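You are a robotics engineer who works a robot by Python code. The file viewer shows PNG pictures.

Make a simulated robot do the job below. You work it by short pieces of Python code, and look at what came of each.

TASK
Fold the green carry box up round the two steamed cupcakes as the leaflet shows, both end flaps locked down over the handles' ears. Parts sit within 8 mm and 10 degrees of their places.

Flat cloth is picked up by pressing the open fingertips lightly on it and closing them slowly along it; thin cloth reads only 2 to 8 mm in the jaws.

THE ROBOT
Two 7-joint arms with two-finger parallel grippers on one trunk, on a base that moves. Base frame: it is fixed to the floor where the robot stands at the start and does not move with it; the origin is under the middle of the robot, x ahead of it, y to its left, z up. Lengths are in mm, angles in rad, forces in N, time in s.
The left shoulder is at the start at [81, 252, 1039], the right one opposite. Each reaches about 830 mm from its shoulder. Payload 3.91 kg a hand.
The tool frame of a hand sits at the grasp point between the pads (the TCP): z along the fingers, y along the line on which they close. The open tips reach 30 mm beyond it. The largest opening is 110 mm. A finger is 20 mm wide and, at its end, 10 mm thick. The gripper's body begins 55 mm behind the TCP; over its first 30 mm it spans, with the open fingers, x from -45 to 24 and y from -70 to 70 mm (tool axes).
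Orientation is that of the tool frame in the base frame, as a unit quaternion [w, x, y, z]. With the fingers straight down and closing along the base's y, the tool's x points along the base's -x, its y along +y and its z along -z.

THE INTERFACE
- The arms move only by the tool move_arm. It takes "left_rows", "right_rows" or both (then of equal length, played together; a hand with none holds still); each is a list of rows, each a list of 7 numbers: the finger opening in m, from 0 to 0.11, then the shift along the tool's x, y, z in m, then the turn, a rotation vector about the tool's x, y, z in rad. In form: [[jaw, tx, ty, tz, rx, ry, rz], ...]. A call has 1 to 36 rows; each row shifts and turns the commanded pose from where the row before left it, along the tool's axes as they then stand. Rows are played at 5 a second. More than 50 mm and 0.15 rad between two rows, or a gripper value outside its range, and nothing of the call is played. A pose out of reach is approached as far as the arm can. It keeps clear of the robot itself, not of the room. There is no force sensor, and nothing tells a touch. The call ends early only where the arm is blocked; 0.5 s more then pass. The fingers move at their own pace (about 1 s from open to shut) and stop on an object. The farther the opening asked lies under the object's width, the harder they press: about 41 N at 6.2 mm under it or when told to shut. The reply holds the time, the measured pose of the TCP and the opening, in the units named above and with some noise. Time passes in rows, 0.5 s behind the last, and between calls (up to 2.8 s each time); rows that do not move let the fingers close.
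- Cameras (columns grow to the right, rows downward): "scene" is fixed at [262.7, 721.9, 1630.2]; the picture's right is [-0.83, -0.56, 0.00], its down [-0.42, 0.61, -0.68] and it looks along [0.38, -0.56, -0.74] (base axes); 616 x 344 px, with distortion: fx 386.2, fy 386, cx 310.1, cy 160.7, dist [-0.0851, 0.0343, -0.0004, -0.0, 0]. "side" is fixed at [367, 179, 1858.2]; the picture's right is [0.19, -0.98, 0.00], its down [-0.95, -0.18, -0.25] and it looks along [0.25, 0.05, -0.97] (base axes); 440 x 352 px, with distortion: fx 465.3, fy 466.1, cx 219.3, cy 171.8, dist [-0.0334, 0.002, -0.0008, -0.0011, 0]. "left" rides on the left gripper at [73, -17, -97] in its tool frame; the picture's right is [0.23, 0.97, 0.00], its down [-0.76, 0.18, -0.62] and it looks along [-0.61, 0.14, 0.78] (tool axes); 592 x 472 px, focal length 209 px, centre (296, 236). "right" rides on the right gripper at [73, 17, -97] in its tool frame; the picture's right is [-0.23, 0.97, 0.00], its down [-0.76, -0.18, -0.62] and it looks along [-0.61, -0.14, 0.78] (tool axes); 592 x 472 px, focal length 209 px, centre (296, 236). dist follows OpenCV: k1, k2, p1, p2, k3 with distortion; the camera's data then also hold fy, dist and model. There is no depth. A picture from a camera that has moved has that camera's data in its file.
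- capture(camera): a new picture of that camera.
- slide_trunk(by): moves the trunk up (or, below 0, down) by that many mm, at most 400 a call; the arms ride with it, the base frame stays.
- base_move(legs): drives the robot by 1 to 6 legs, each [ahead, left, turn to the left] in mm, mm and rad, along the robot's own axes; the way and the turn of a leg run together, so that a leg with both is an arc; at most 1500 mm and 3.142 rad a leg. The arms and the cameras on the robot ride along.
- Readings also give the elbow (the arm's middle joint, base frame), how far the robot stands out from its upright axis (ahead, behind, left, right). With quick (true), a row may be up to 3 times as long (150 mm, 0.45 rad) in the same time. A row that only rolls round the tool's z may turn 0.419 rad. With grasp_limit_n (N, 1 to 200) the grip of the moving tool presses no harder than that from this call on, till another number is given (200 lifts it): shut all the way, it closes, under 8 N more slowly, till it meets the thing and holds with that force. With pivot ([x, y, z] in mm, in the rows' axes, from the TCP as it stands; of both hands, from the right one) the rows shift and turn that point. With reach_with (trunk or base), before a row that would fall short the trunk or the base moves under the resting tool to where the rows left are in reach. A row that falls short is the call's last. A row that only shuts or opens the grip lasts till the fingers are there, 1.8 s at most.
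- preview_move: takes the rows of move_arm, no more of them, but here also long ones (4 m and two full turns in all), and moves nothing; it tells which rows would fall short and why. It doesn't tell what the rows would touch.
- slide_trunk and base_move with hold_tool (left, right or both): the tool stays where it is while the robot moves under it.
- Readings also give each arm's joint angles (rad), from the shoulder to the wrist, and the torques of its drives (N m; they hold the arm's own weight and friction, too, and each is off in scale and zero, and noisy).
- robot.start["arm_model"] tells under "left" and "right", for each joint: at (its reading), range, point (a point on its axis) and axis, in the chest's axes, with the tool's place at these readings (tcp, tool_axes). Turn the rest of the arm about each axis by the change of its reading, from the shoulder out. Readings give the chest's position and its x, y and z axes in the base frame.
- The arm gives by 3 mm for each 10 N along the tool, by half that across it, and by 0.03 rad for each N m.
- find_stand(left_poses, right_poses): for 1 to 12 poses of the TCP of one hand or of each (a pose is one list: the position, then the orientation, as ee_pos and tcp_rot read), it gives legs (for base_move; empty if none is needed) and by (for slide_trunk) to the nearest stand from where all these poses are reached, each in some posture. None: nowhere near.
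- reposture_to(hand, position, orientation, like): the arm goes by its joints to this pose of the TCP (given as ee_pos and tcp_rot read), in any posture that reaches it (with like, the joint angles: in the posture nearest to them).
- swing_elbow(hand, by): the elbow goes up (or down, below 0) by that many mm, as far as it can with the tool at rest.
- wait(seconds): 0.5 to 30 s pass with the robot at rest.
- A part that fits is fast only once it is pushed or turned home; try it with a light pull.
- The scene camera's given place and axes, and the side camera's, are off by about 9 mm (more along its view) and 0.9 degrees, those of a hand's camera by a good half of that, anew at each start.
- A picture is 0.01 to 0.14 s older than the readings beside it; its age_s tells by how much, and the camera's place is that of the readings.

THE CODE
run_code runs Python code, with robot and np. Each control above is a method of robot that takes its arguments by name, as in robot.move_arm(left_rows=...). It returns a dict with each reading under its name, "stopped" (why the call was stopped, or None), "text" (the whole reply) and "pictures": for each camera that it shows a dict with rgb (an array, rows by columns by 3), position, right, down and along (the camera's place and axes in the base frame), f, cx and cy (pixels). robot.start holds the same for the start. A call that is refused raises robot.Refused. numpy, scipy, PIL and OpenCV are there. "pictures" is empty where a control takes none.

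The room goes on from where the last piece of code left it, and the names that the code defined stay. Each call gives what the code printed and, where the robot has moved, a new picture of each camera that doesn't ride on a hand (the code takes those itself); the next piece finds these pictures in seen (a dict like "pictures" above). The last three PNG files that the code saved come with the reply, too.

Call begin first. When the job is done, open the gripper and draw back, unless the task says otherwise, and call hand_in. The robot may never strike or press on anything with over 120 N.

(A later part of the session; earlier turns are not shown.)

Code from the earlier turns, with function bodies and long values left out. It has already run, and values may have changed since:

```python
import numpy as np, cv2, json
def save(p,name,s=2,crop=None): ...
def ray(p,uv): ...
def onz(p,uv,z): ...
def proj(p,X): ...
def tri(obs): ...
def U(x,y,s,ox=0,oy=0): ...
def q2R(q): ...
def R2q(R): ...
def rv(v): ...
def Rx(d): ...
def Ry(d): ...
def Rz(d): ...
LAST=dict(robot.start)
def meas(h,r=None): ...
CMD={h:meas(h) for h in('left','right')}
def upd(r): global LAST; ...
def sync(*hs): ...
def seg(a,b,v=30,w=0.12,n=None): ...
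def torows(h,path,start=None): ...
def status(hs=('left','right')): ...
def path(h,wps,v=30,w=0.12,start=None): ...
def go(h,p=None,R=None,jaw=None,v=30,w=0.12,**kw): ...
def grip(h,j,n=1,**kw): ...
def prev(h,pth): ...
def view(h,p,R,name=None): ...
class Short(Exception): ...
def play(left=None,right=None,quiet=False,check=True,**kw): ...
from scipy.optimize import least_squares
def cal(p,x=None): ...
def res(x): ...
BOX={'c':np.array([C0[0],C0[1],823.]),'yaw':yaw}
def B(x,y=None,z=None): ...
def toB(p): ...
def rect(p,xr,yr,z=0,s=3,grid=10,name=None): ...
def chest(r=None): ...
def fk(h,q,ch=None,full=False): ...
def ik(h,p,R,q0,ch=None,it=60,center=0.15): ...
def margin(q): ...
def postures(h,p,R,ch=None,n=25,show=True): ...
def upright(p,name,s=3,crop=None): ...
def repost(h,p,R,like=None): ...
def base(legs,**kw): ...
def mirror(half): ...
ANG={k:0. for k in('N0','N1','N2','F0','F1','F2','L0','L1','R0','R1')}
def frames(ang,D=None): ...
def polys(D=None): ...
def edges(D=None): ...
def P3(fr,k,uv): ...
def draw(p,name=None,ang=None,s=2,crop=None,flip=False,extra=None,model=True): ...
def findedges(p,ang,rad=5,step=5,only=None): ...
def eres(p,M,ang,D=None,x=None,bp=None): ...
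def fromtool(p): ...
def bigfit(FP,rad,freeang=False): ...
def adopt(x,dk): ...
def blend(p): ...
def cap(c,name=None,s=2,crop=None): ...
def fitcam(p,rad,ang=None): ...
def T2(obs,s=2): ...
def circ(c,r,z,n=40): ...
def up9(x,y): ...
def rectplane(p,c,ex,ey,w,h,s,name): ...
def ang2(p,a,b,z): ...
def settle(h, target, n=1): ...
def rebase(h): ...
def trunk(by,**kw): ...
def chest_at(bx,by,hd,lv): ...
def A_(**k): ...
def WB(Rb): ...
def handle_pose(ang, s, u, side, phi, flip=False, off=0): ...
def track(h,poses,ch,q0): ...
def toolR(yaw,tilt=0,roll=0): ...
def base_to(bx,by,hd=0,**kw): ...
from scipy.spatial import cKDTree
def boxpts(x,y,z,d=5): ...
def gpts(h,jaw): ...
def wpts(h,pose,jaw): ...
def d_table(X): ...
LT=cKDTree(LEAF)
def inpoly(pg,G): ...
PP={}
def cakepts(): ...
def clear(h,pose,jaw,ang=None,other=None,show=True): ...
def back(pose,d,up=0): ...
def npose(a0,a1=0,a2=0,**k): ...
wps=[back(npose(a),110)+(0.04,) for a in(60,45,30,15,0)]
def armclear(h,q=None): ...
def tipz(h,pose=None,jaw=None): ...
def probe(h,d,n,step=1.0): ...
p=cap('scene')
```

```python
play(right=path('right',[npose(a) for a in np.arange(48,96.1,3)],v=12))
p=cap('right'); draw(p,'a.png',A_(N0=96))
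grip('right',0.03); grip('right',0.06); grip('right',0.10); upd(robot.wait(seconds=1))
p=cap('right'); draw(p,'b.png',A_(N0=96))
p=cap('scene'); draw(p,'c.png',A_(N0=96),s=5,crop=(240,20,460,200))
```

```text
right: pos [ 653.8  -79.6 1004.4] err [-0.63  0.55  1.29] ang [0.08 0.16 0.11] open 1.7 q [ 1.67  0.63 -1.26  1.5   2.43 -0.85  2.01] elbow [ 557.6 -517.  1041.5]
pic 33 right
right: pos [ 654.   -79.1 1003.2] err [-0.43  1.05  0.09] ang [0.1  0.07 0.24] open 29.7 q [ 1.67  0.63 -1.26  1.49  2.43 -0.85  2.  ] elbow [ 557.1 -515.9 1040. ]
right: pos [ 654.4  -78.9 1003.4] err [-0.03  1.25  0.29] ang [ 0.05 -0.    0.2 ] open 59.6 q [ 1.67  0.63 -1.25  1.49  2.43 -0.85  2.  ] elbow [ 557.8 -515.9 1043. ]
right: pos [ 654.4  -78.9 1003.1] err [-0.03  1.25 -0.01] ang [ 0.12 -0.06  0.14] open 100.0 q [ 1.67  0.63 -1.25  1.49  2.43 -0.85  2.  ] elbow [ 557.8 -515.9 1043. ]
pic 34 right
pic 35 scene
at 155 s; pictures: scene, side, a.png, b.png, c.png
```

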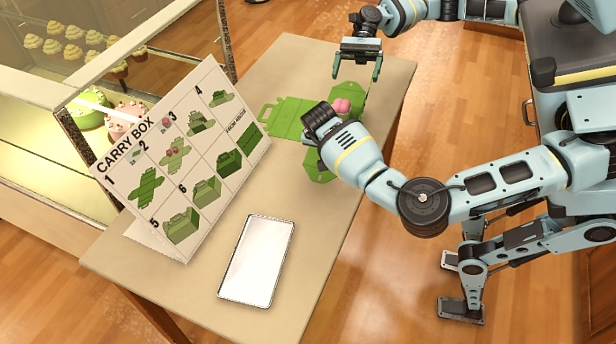

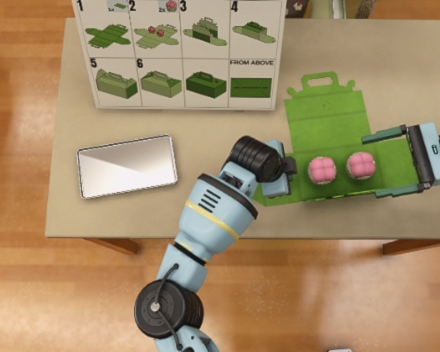

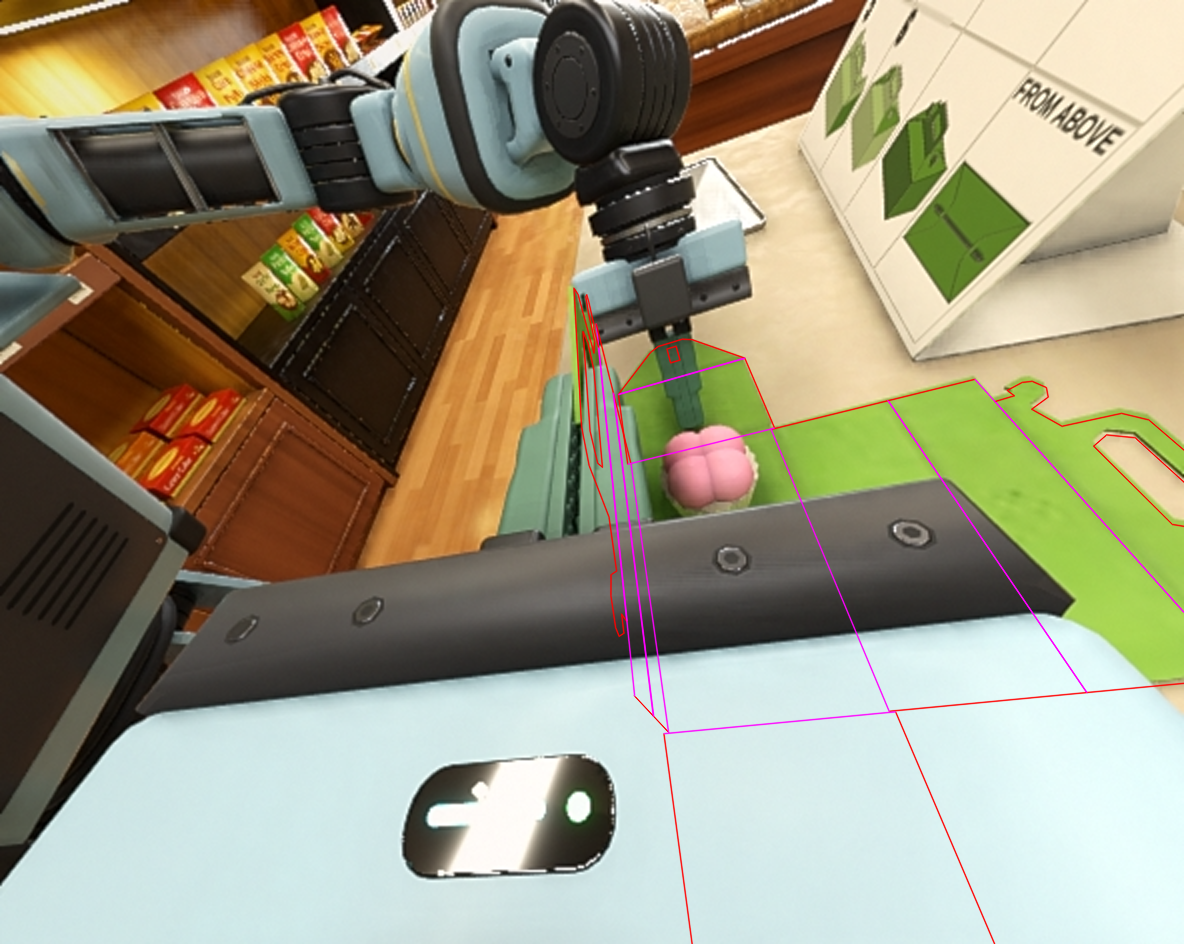

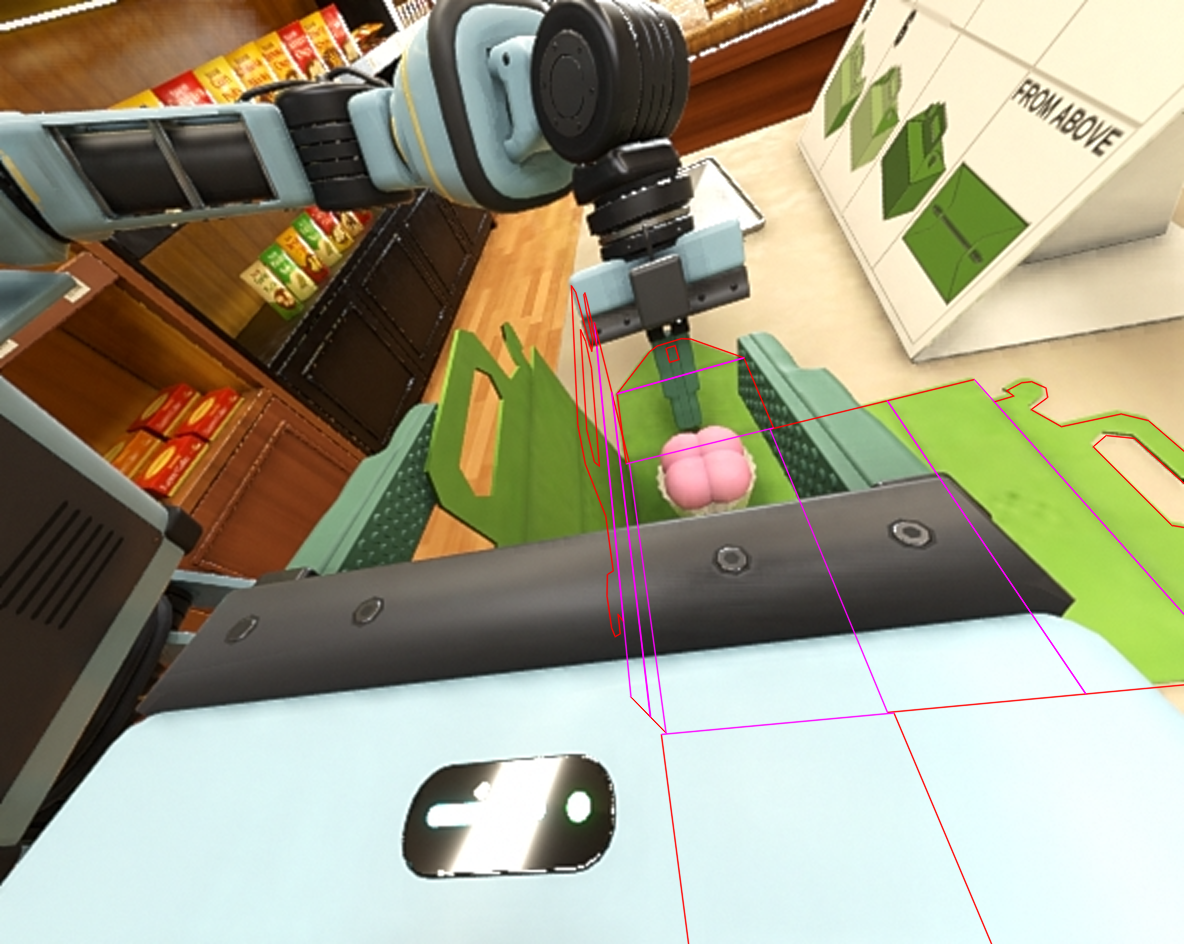

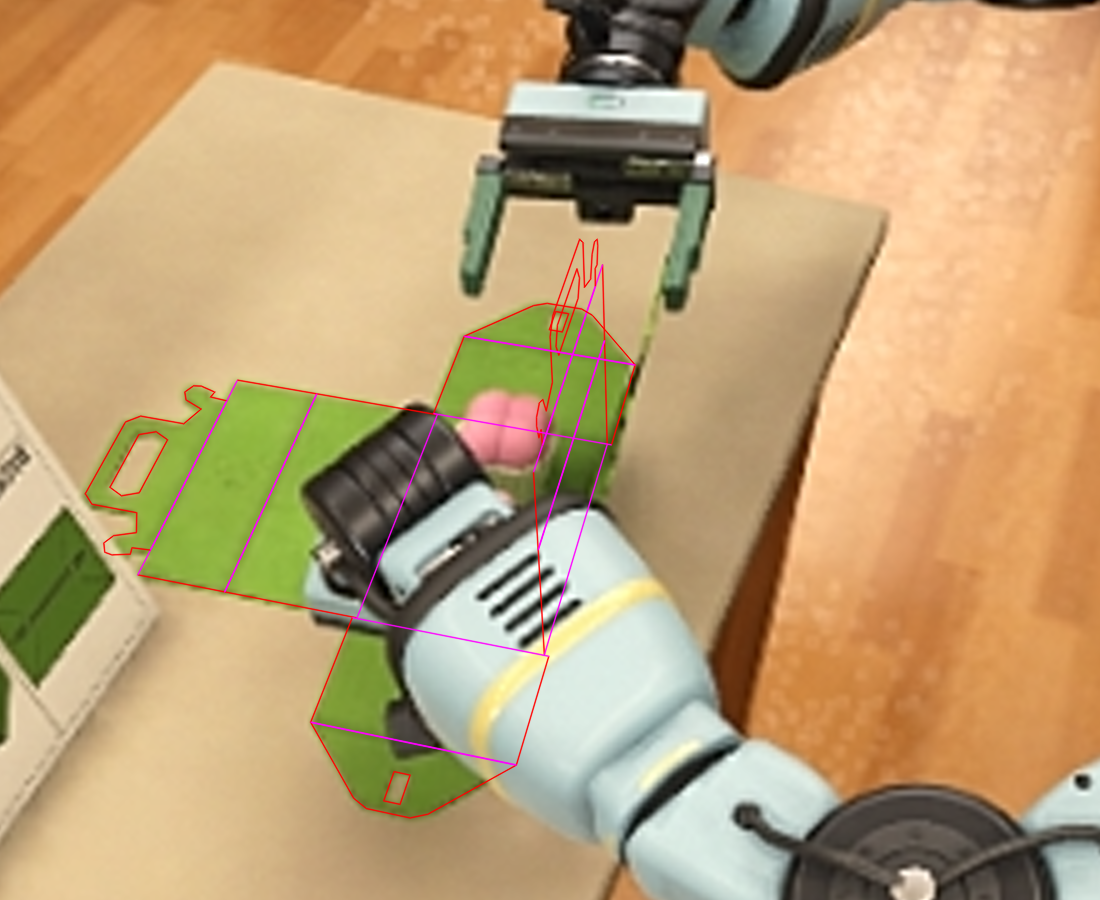

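```python
play(right=path('right',[npose(a) for a in np.arange(93,65,-3)],v=12))
upd(robot.wait(seconds=1))
p1=cap('right'); draw(p1,'a.png',A_(N0=66))
p2=cap('scene'); draw(p2,'b.png',A_(N0=66),s=5,crop=(240,20,460,200))
p3=cap('side'); draw(p3,'c.png',A_(N0=66),s=5,crop=(230,60,440,290))
```

```text
right: pos [ 565.  -107.2  991.3] err [-0.21  1.97  3.05] ang [-0.16 -0.08  0.09] open 100.0 q [ 1.56  0.85 -1.28  2.    2.13 -0.46  1.79] elbow [ 527.7 -584.4 1028.9]
pic 36 right
pic 37 scene
pic 38 side
at 158 s; pictures: scene, side, a.png, b.png, c.png
```

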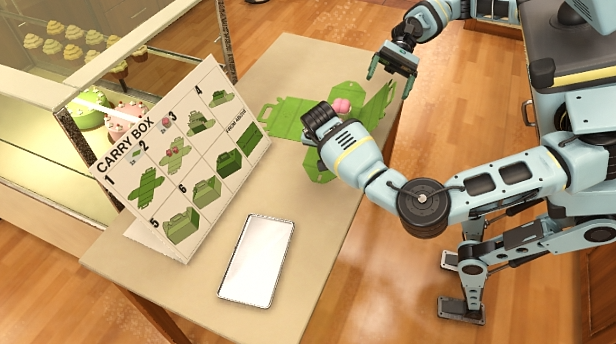

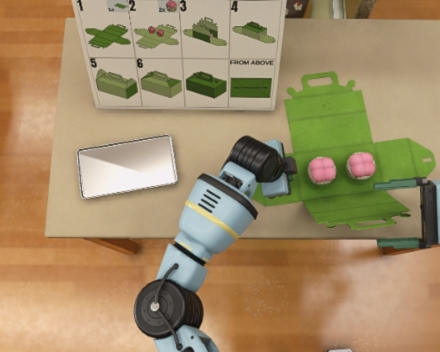

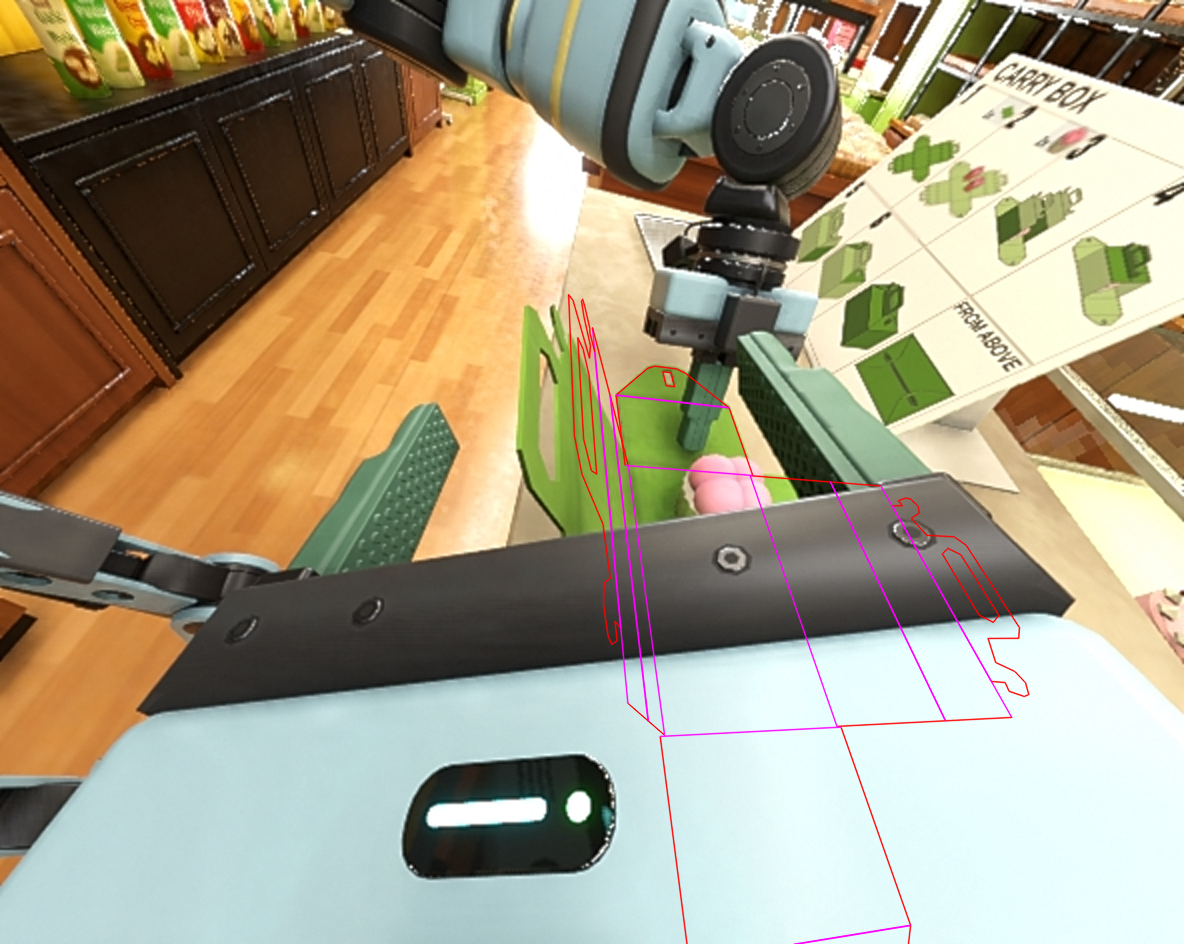

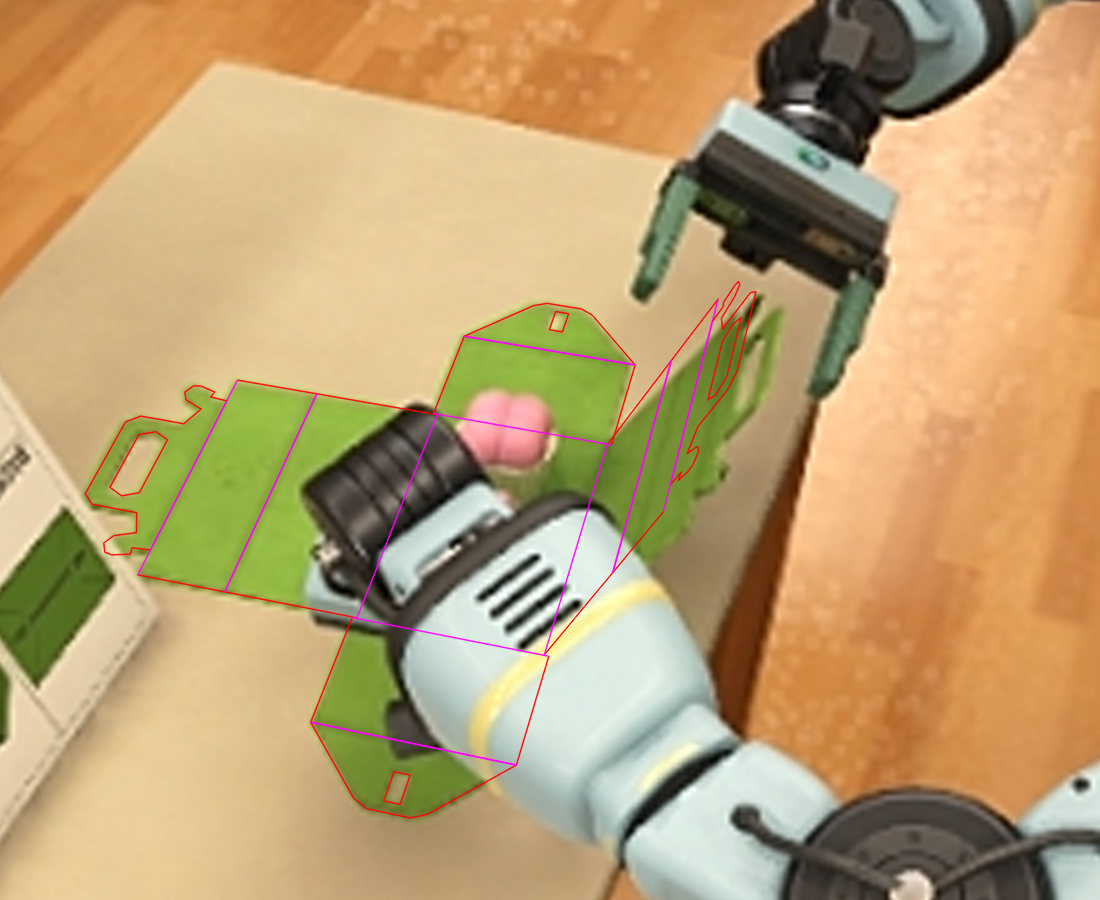

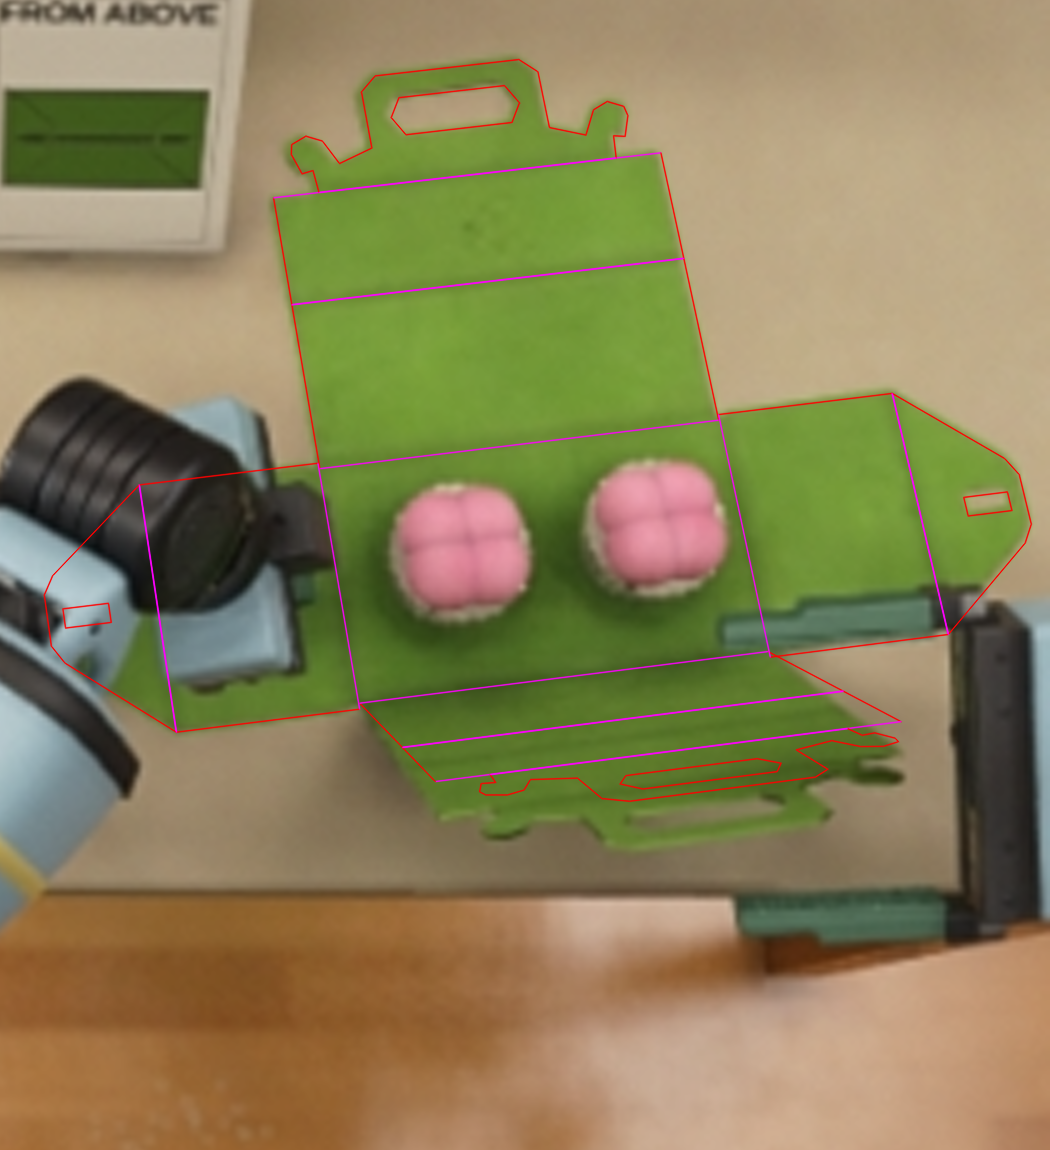

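```python
def fit(pics,free,pose=False,rads=(5,3),apply=True,init=None,only=None,zfree=False):
    ang=dict(ANG); ang.update(init or {}); b0=(BOX['c'].copy(),BOX['yaw'])
    for rad in rads:
        Ms=[findedges(p,ang,rad,4,only) for p in pics]; a0=np.array([ang[k] for k in free]); bp0=np.r_[BOX['c'],BOX['yaw']]
        def f(x):
            a=dict(ang); a.update(zip(free,x[4:])); bp=bp0+x[:4]
            w=np.array([.1,.1,.1 if zfree else 100,.3]) if pose else 100
            return np.concatenate([eres(p,M,a,None,None,bp)/(.3 if p['cam'] in('scene','side') else 1.) for p,M in zip(pics,Ms) if len(M)]+[x[:4]*w,(x[4:]-a0)/8])
        s=least_squares(f,np.r_[np.zeros(4),a0],loss='cauchy',max_nfev=30); ang.update(zip(free,s.x[4:]))
        if pose: BOX['c']=BOX['c']+s.x[:3]; BOX['yaw']+=s.x[3]
    print('n',[len(M) for M in Ms],'med',round(float(np.median(np.abs(s.fun))),2),{k:round(float(ang[k]),1) for k in free},BOX['c'],round(BOX['yaw'],2))
    if apply: ANG.update(ang)
    else: BOX['c'],BOX['yaw']=b0
    return ang
fit([p1,p2,p3],['N0','N1','N2'],init=dict(N0=60))
draw(p1,'a.png');draw(p2,'b.png',s=5,crop=(240,20,460,200));draw(p3,'c.png',s=5,crop=(230,60,440,290))
```

```text
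n [102, 204, 234] med 0.34 {'N0': 59.4, 'N1': 0.2, 'N2': 3.1} [677.21 -32.78 820.61] 18.02
at 158 s; pictures: a.png, b.png, c.png
```

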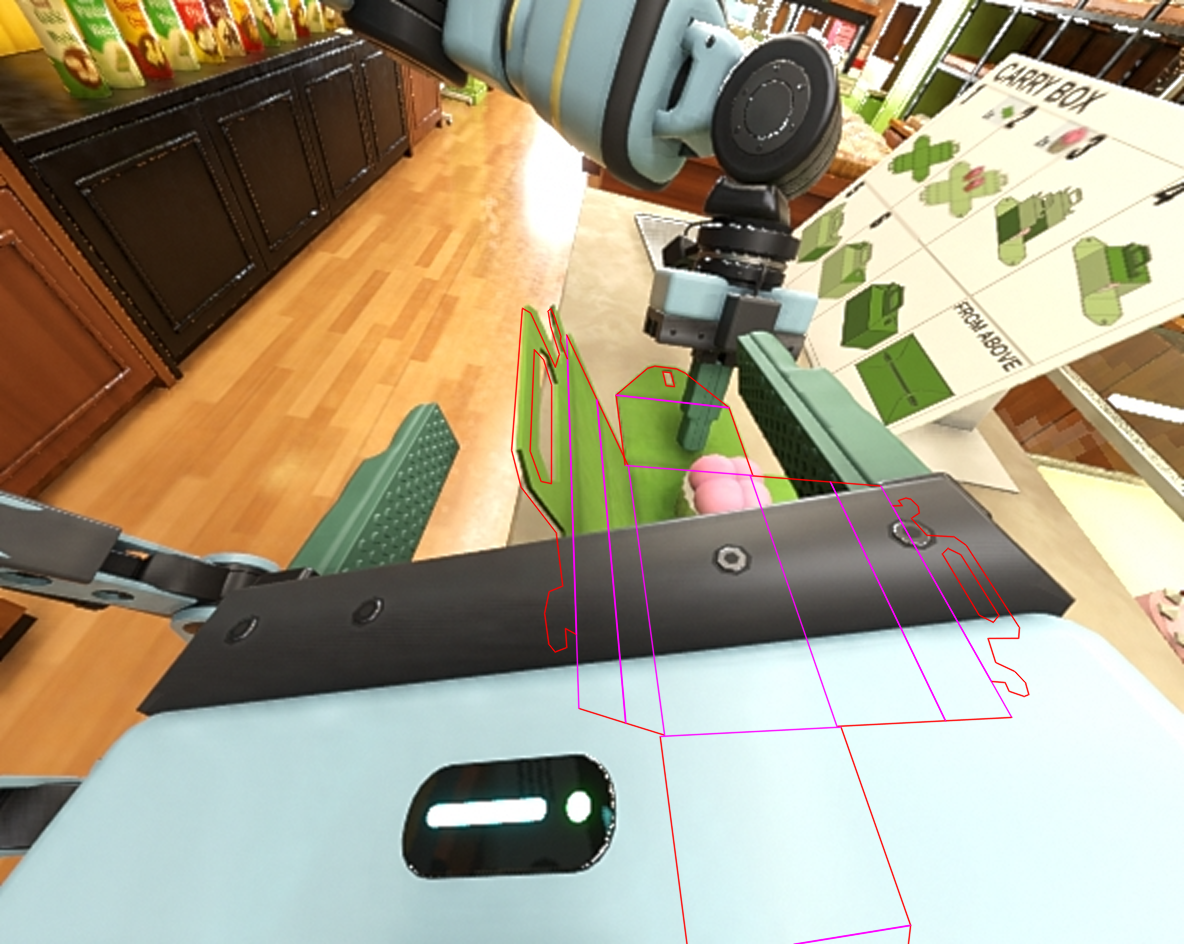

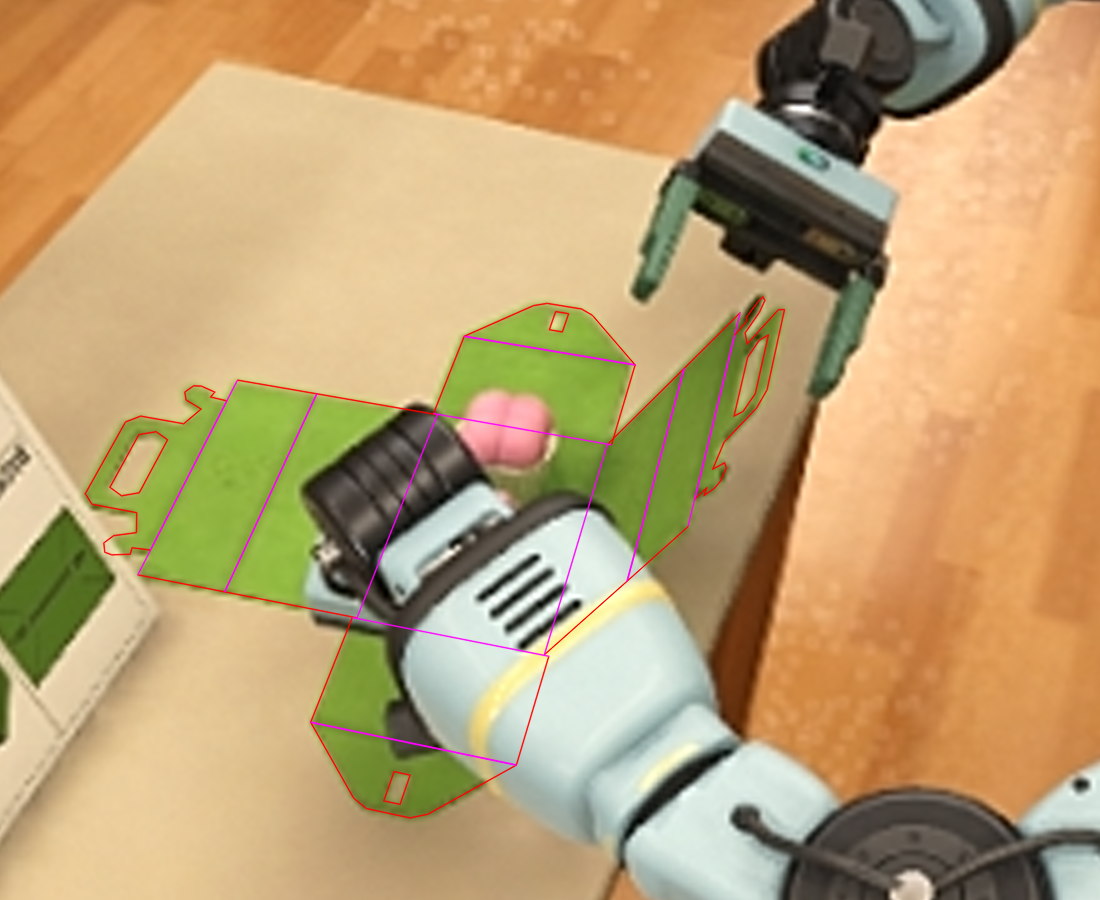

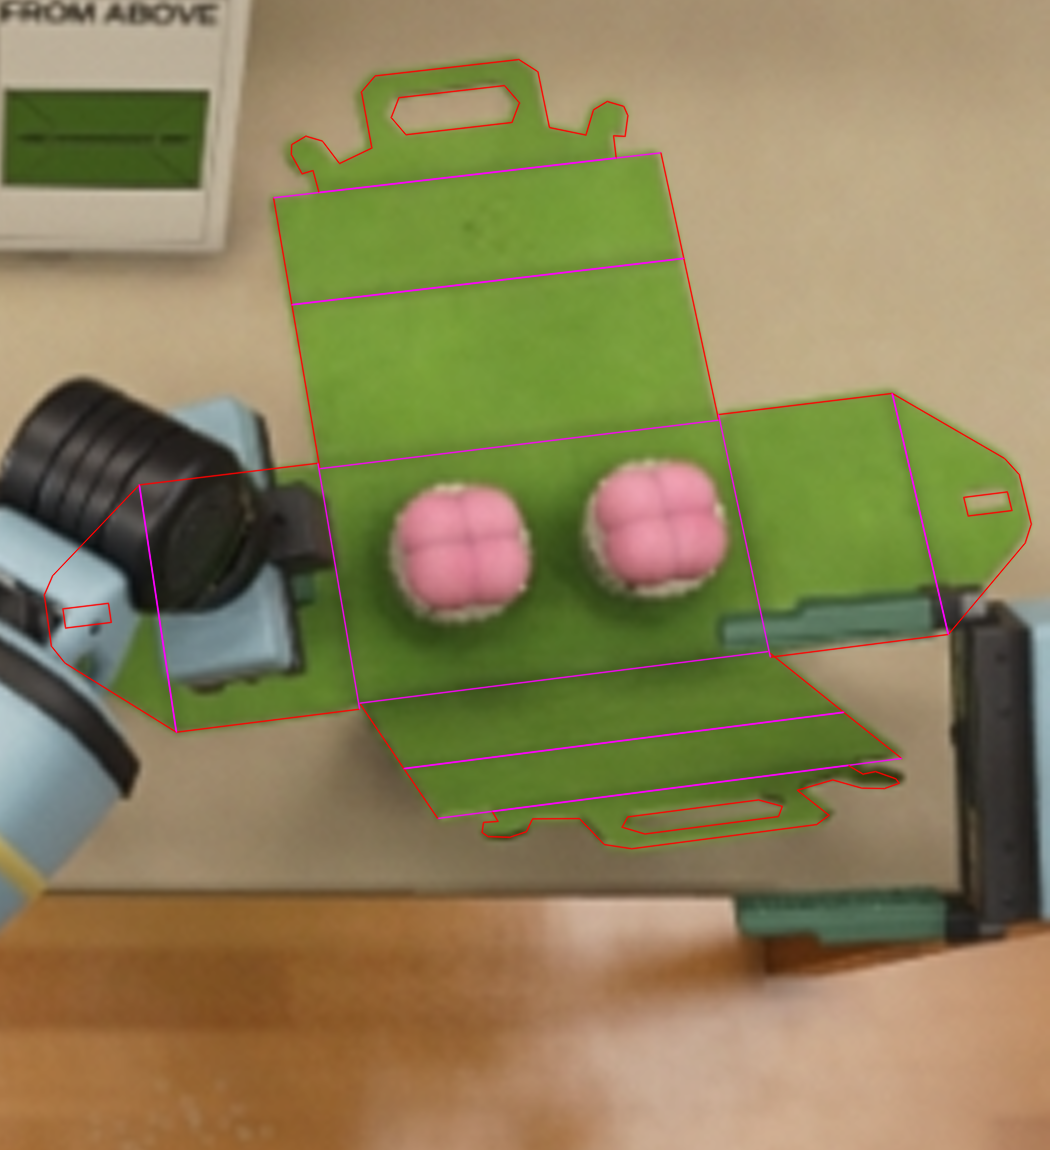

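```python
play(right=path('right',[npose(63),npose(60.3)],v=12))
grip('right',0.015); grip('right',0.0,n=2,grasp_limit_n=20)
assert LAST['right_opening']<4
play(right=path('right',[npose(a) for a in np.arange(63,108.1,3)],v=12))
p=cap('right'); draw(p,'a.png',A_(N0=108,N1=0,N2=0))
for a in(108,112,116): 
    fr=frames(A_(N0=a,N1=0,N2=0)); print(a,cKDTree(cakepts()).query(B(P3(fr,'N0',PP['N0'])))[0].min())
```

```text
right: pos [ 549.2 -114.   982.9] err [-0.53  0.21  2.89] ang [-0.13  0.02  0.14] open 100.0 q [ 1.52  0.88 -1.29  2.07  2.06 -0.4   1.74] elbow [ 521.6 -598.6 1027.3]
right: pos [ 549.4 -114.2  982.6] err [-0.33  0.01  2.59] ang [-0.   -0.07  0.18] open 14.6 q [ 1.54  0.88 -1.31  2.07  2.09 -0.39  1.72] elbow [ 518.5 -601.  1025.3]
right: pos [ 547.5 -113.   981.2] err [-2.23  1.21  1.19] ang [-0.14 -0.22  0.28] open 1.4 q [ 1.54  0.88 -1.31  2.07  2.08 -0.39  1.72] elbow [ 519.5 -598.4 1026.7]
right: pos [689.5 -66.5 997. ] err [-0.61  2.04  1.86] ang [-0.22  0.33  0.45] open 1.5 q [ 1.7   0.5  -1.24  1.22  2.49 -1.03  2.1 ] elbow [ 568.7 -472.7 1040.5]
pic 39 right
108 10.427776809673881
112 6.868979052949319
116 3.3350688314661876
at 168 s; pictures: scene, side, a.png
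```

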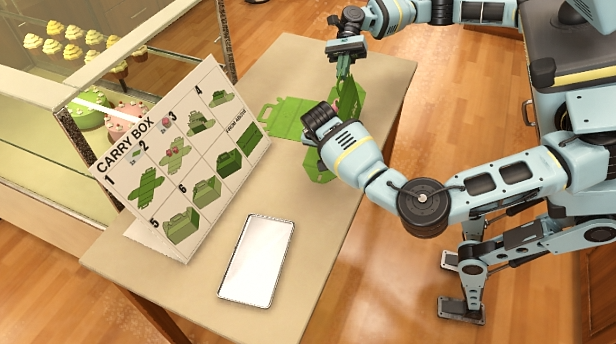

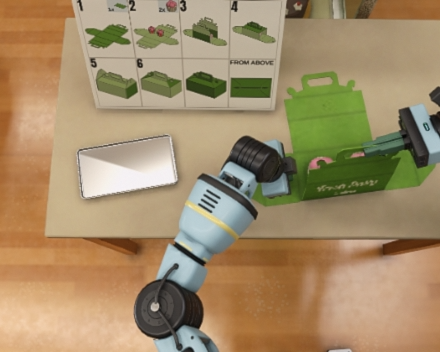

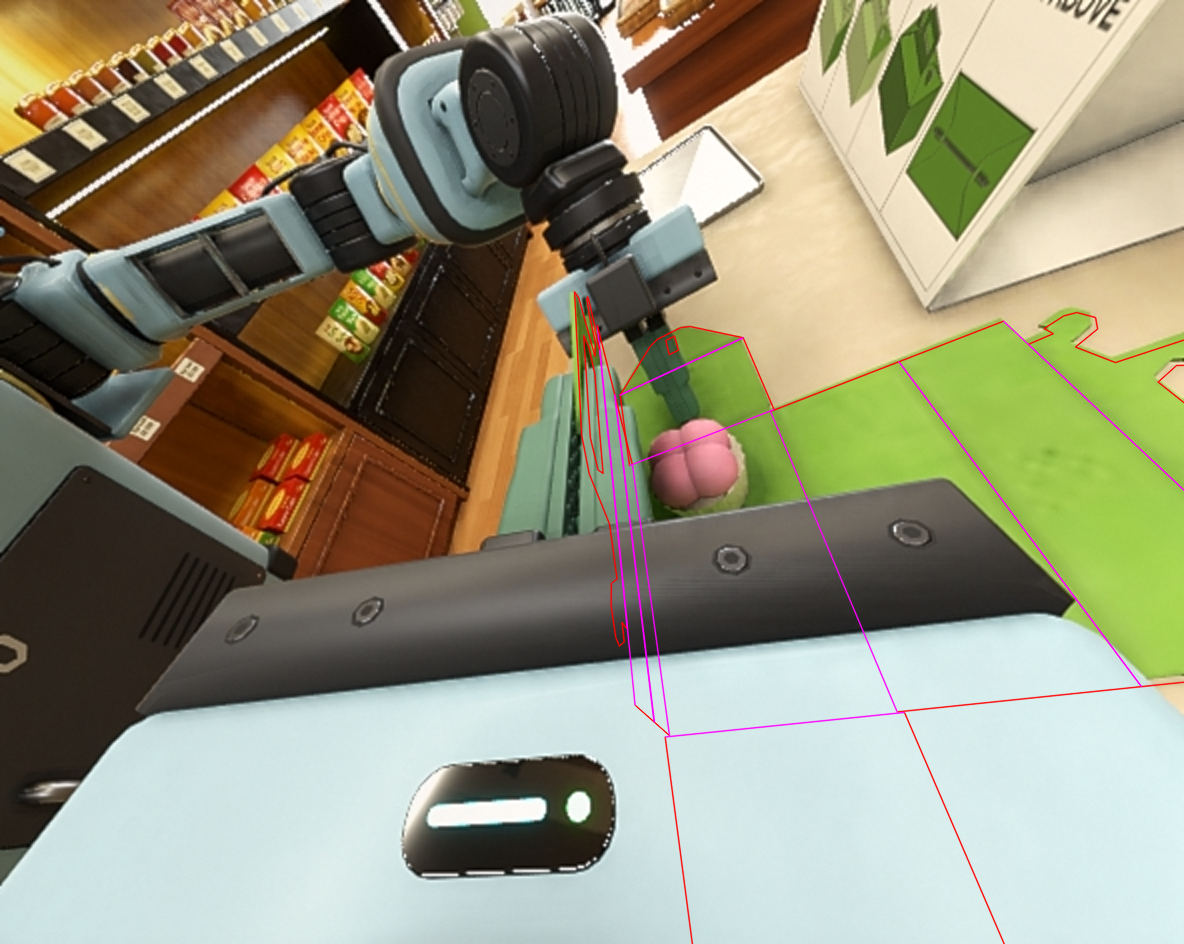

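```python
play(right=path('right',[npose(a) for a in(110,113)],v=6)); upd(robot.wait(seconds=3))
p=cap('scene'); draw(p,'c.png',A_(N0=113,N1=0,N2=0),s=5,crop=(240,20,460,200))
play(right=path('right',[npose(a) for a in np.arange(110,76,-3)],v=12))
grip('right',0.03); grip('right',0.06); grip('right',0.10); upd(robot.wait(seconds=1))
def look(*cams): return [cap(c) for c in cams]
p1,p2,p3=look('right','scene','side')
fit([p1,p2,p3],['N0','N1','N2'],init=dict(N0=74,N2=0),rads=(8,5,3))
draw(p1,'a.png');draw(p2,'b.png',s=5,crop=(240,20,460,200))
```

```text
right: pos [702.  -62.  990.5] err [-2.37  1.9   0.97] ang [-0.06  0.11  0.55] open 1.5 q [ 1.69  0.44 -1.19  1.09  2.46 -1.13  2.16] elbow [ 566.8 -452.7 1037.7]
pic 40 scene
right: pos [ 594.9  -95.4 1002.6] err [-2.03  3.45  3.19] ang [-0.11  0.25  0.12] open 1.5 q [ 1.52  0.75 -1.14  1.85  2.14 -0.66  1.97] elbow [ 532.6 -561.4 1015.7]
right: pos [ 595.1  -95.3 1002.8] err [-1.83  3.55  3.39] ang [0.02 0.15 0.14] open 29.6 q [ 1.52  0.75 -1.14  1.85  2.14 -0.66  1.96] elbow [ 533.9 -559.1 1014.9]
right: pos [ 594.7  -95.5 1002.1] err [-2.23  3.35  2.69] ang [-0.03  0.2   0.07] open 59.6 q [ 1.52  0.75 -1.14  1.85  2.14 -0.66  1.96] elbow [ 530.1 -560.  1015. ]
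right: pos [ 595.2  -95.2 1002.3] err [-1.73  3.65  2.89] ang [0.02 0.15 0.14] open 100.0 q [ 1.52  0.75 -1.14  1.85  2.14 -0.66  1.96] elbow [ 532.7 -559.9 1016.8]
pic 41 right
pic 42 scene
pic 43 side
n [110, 165, 258] med 0.36 {'N0': 75.3, 'N1': -3.9, 'N2': 10.0} [677.21 -32.78 820.61] 18.02
at 178 s; pictures: scene, side, c.png, a.png, b.png
```

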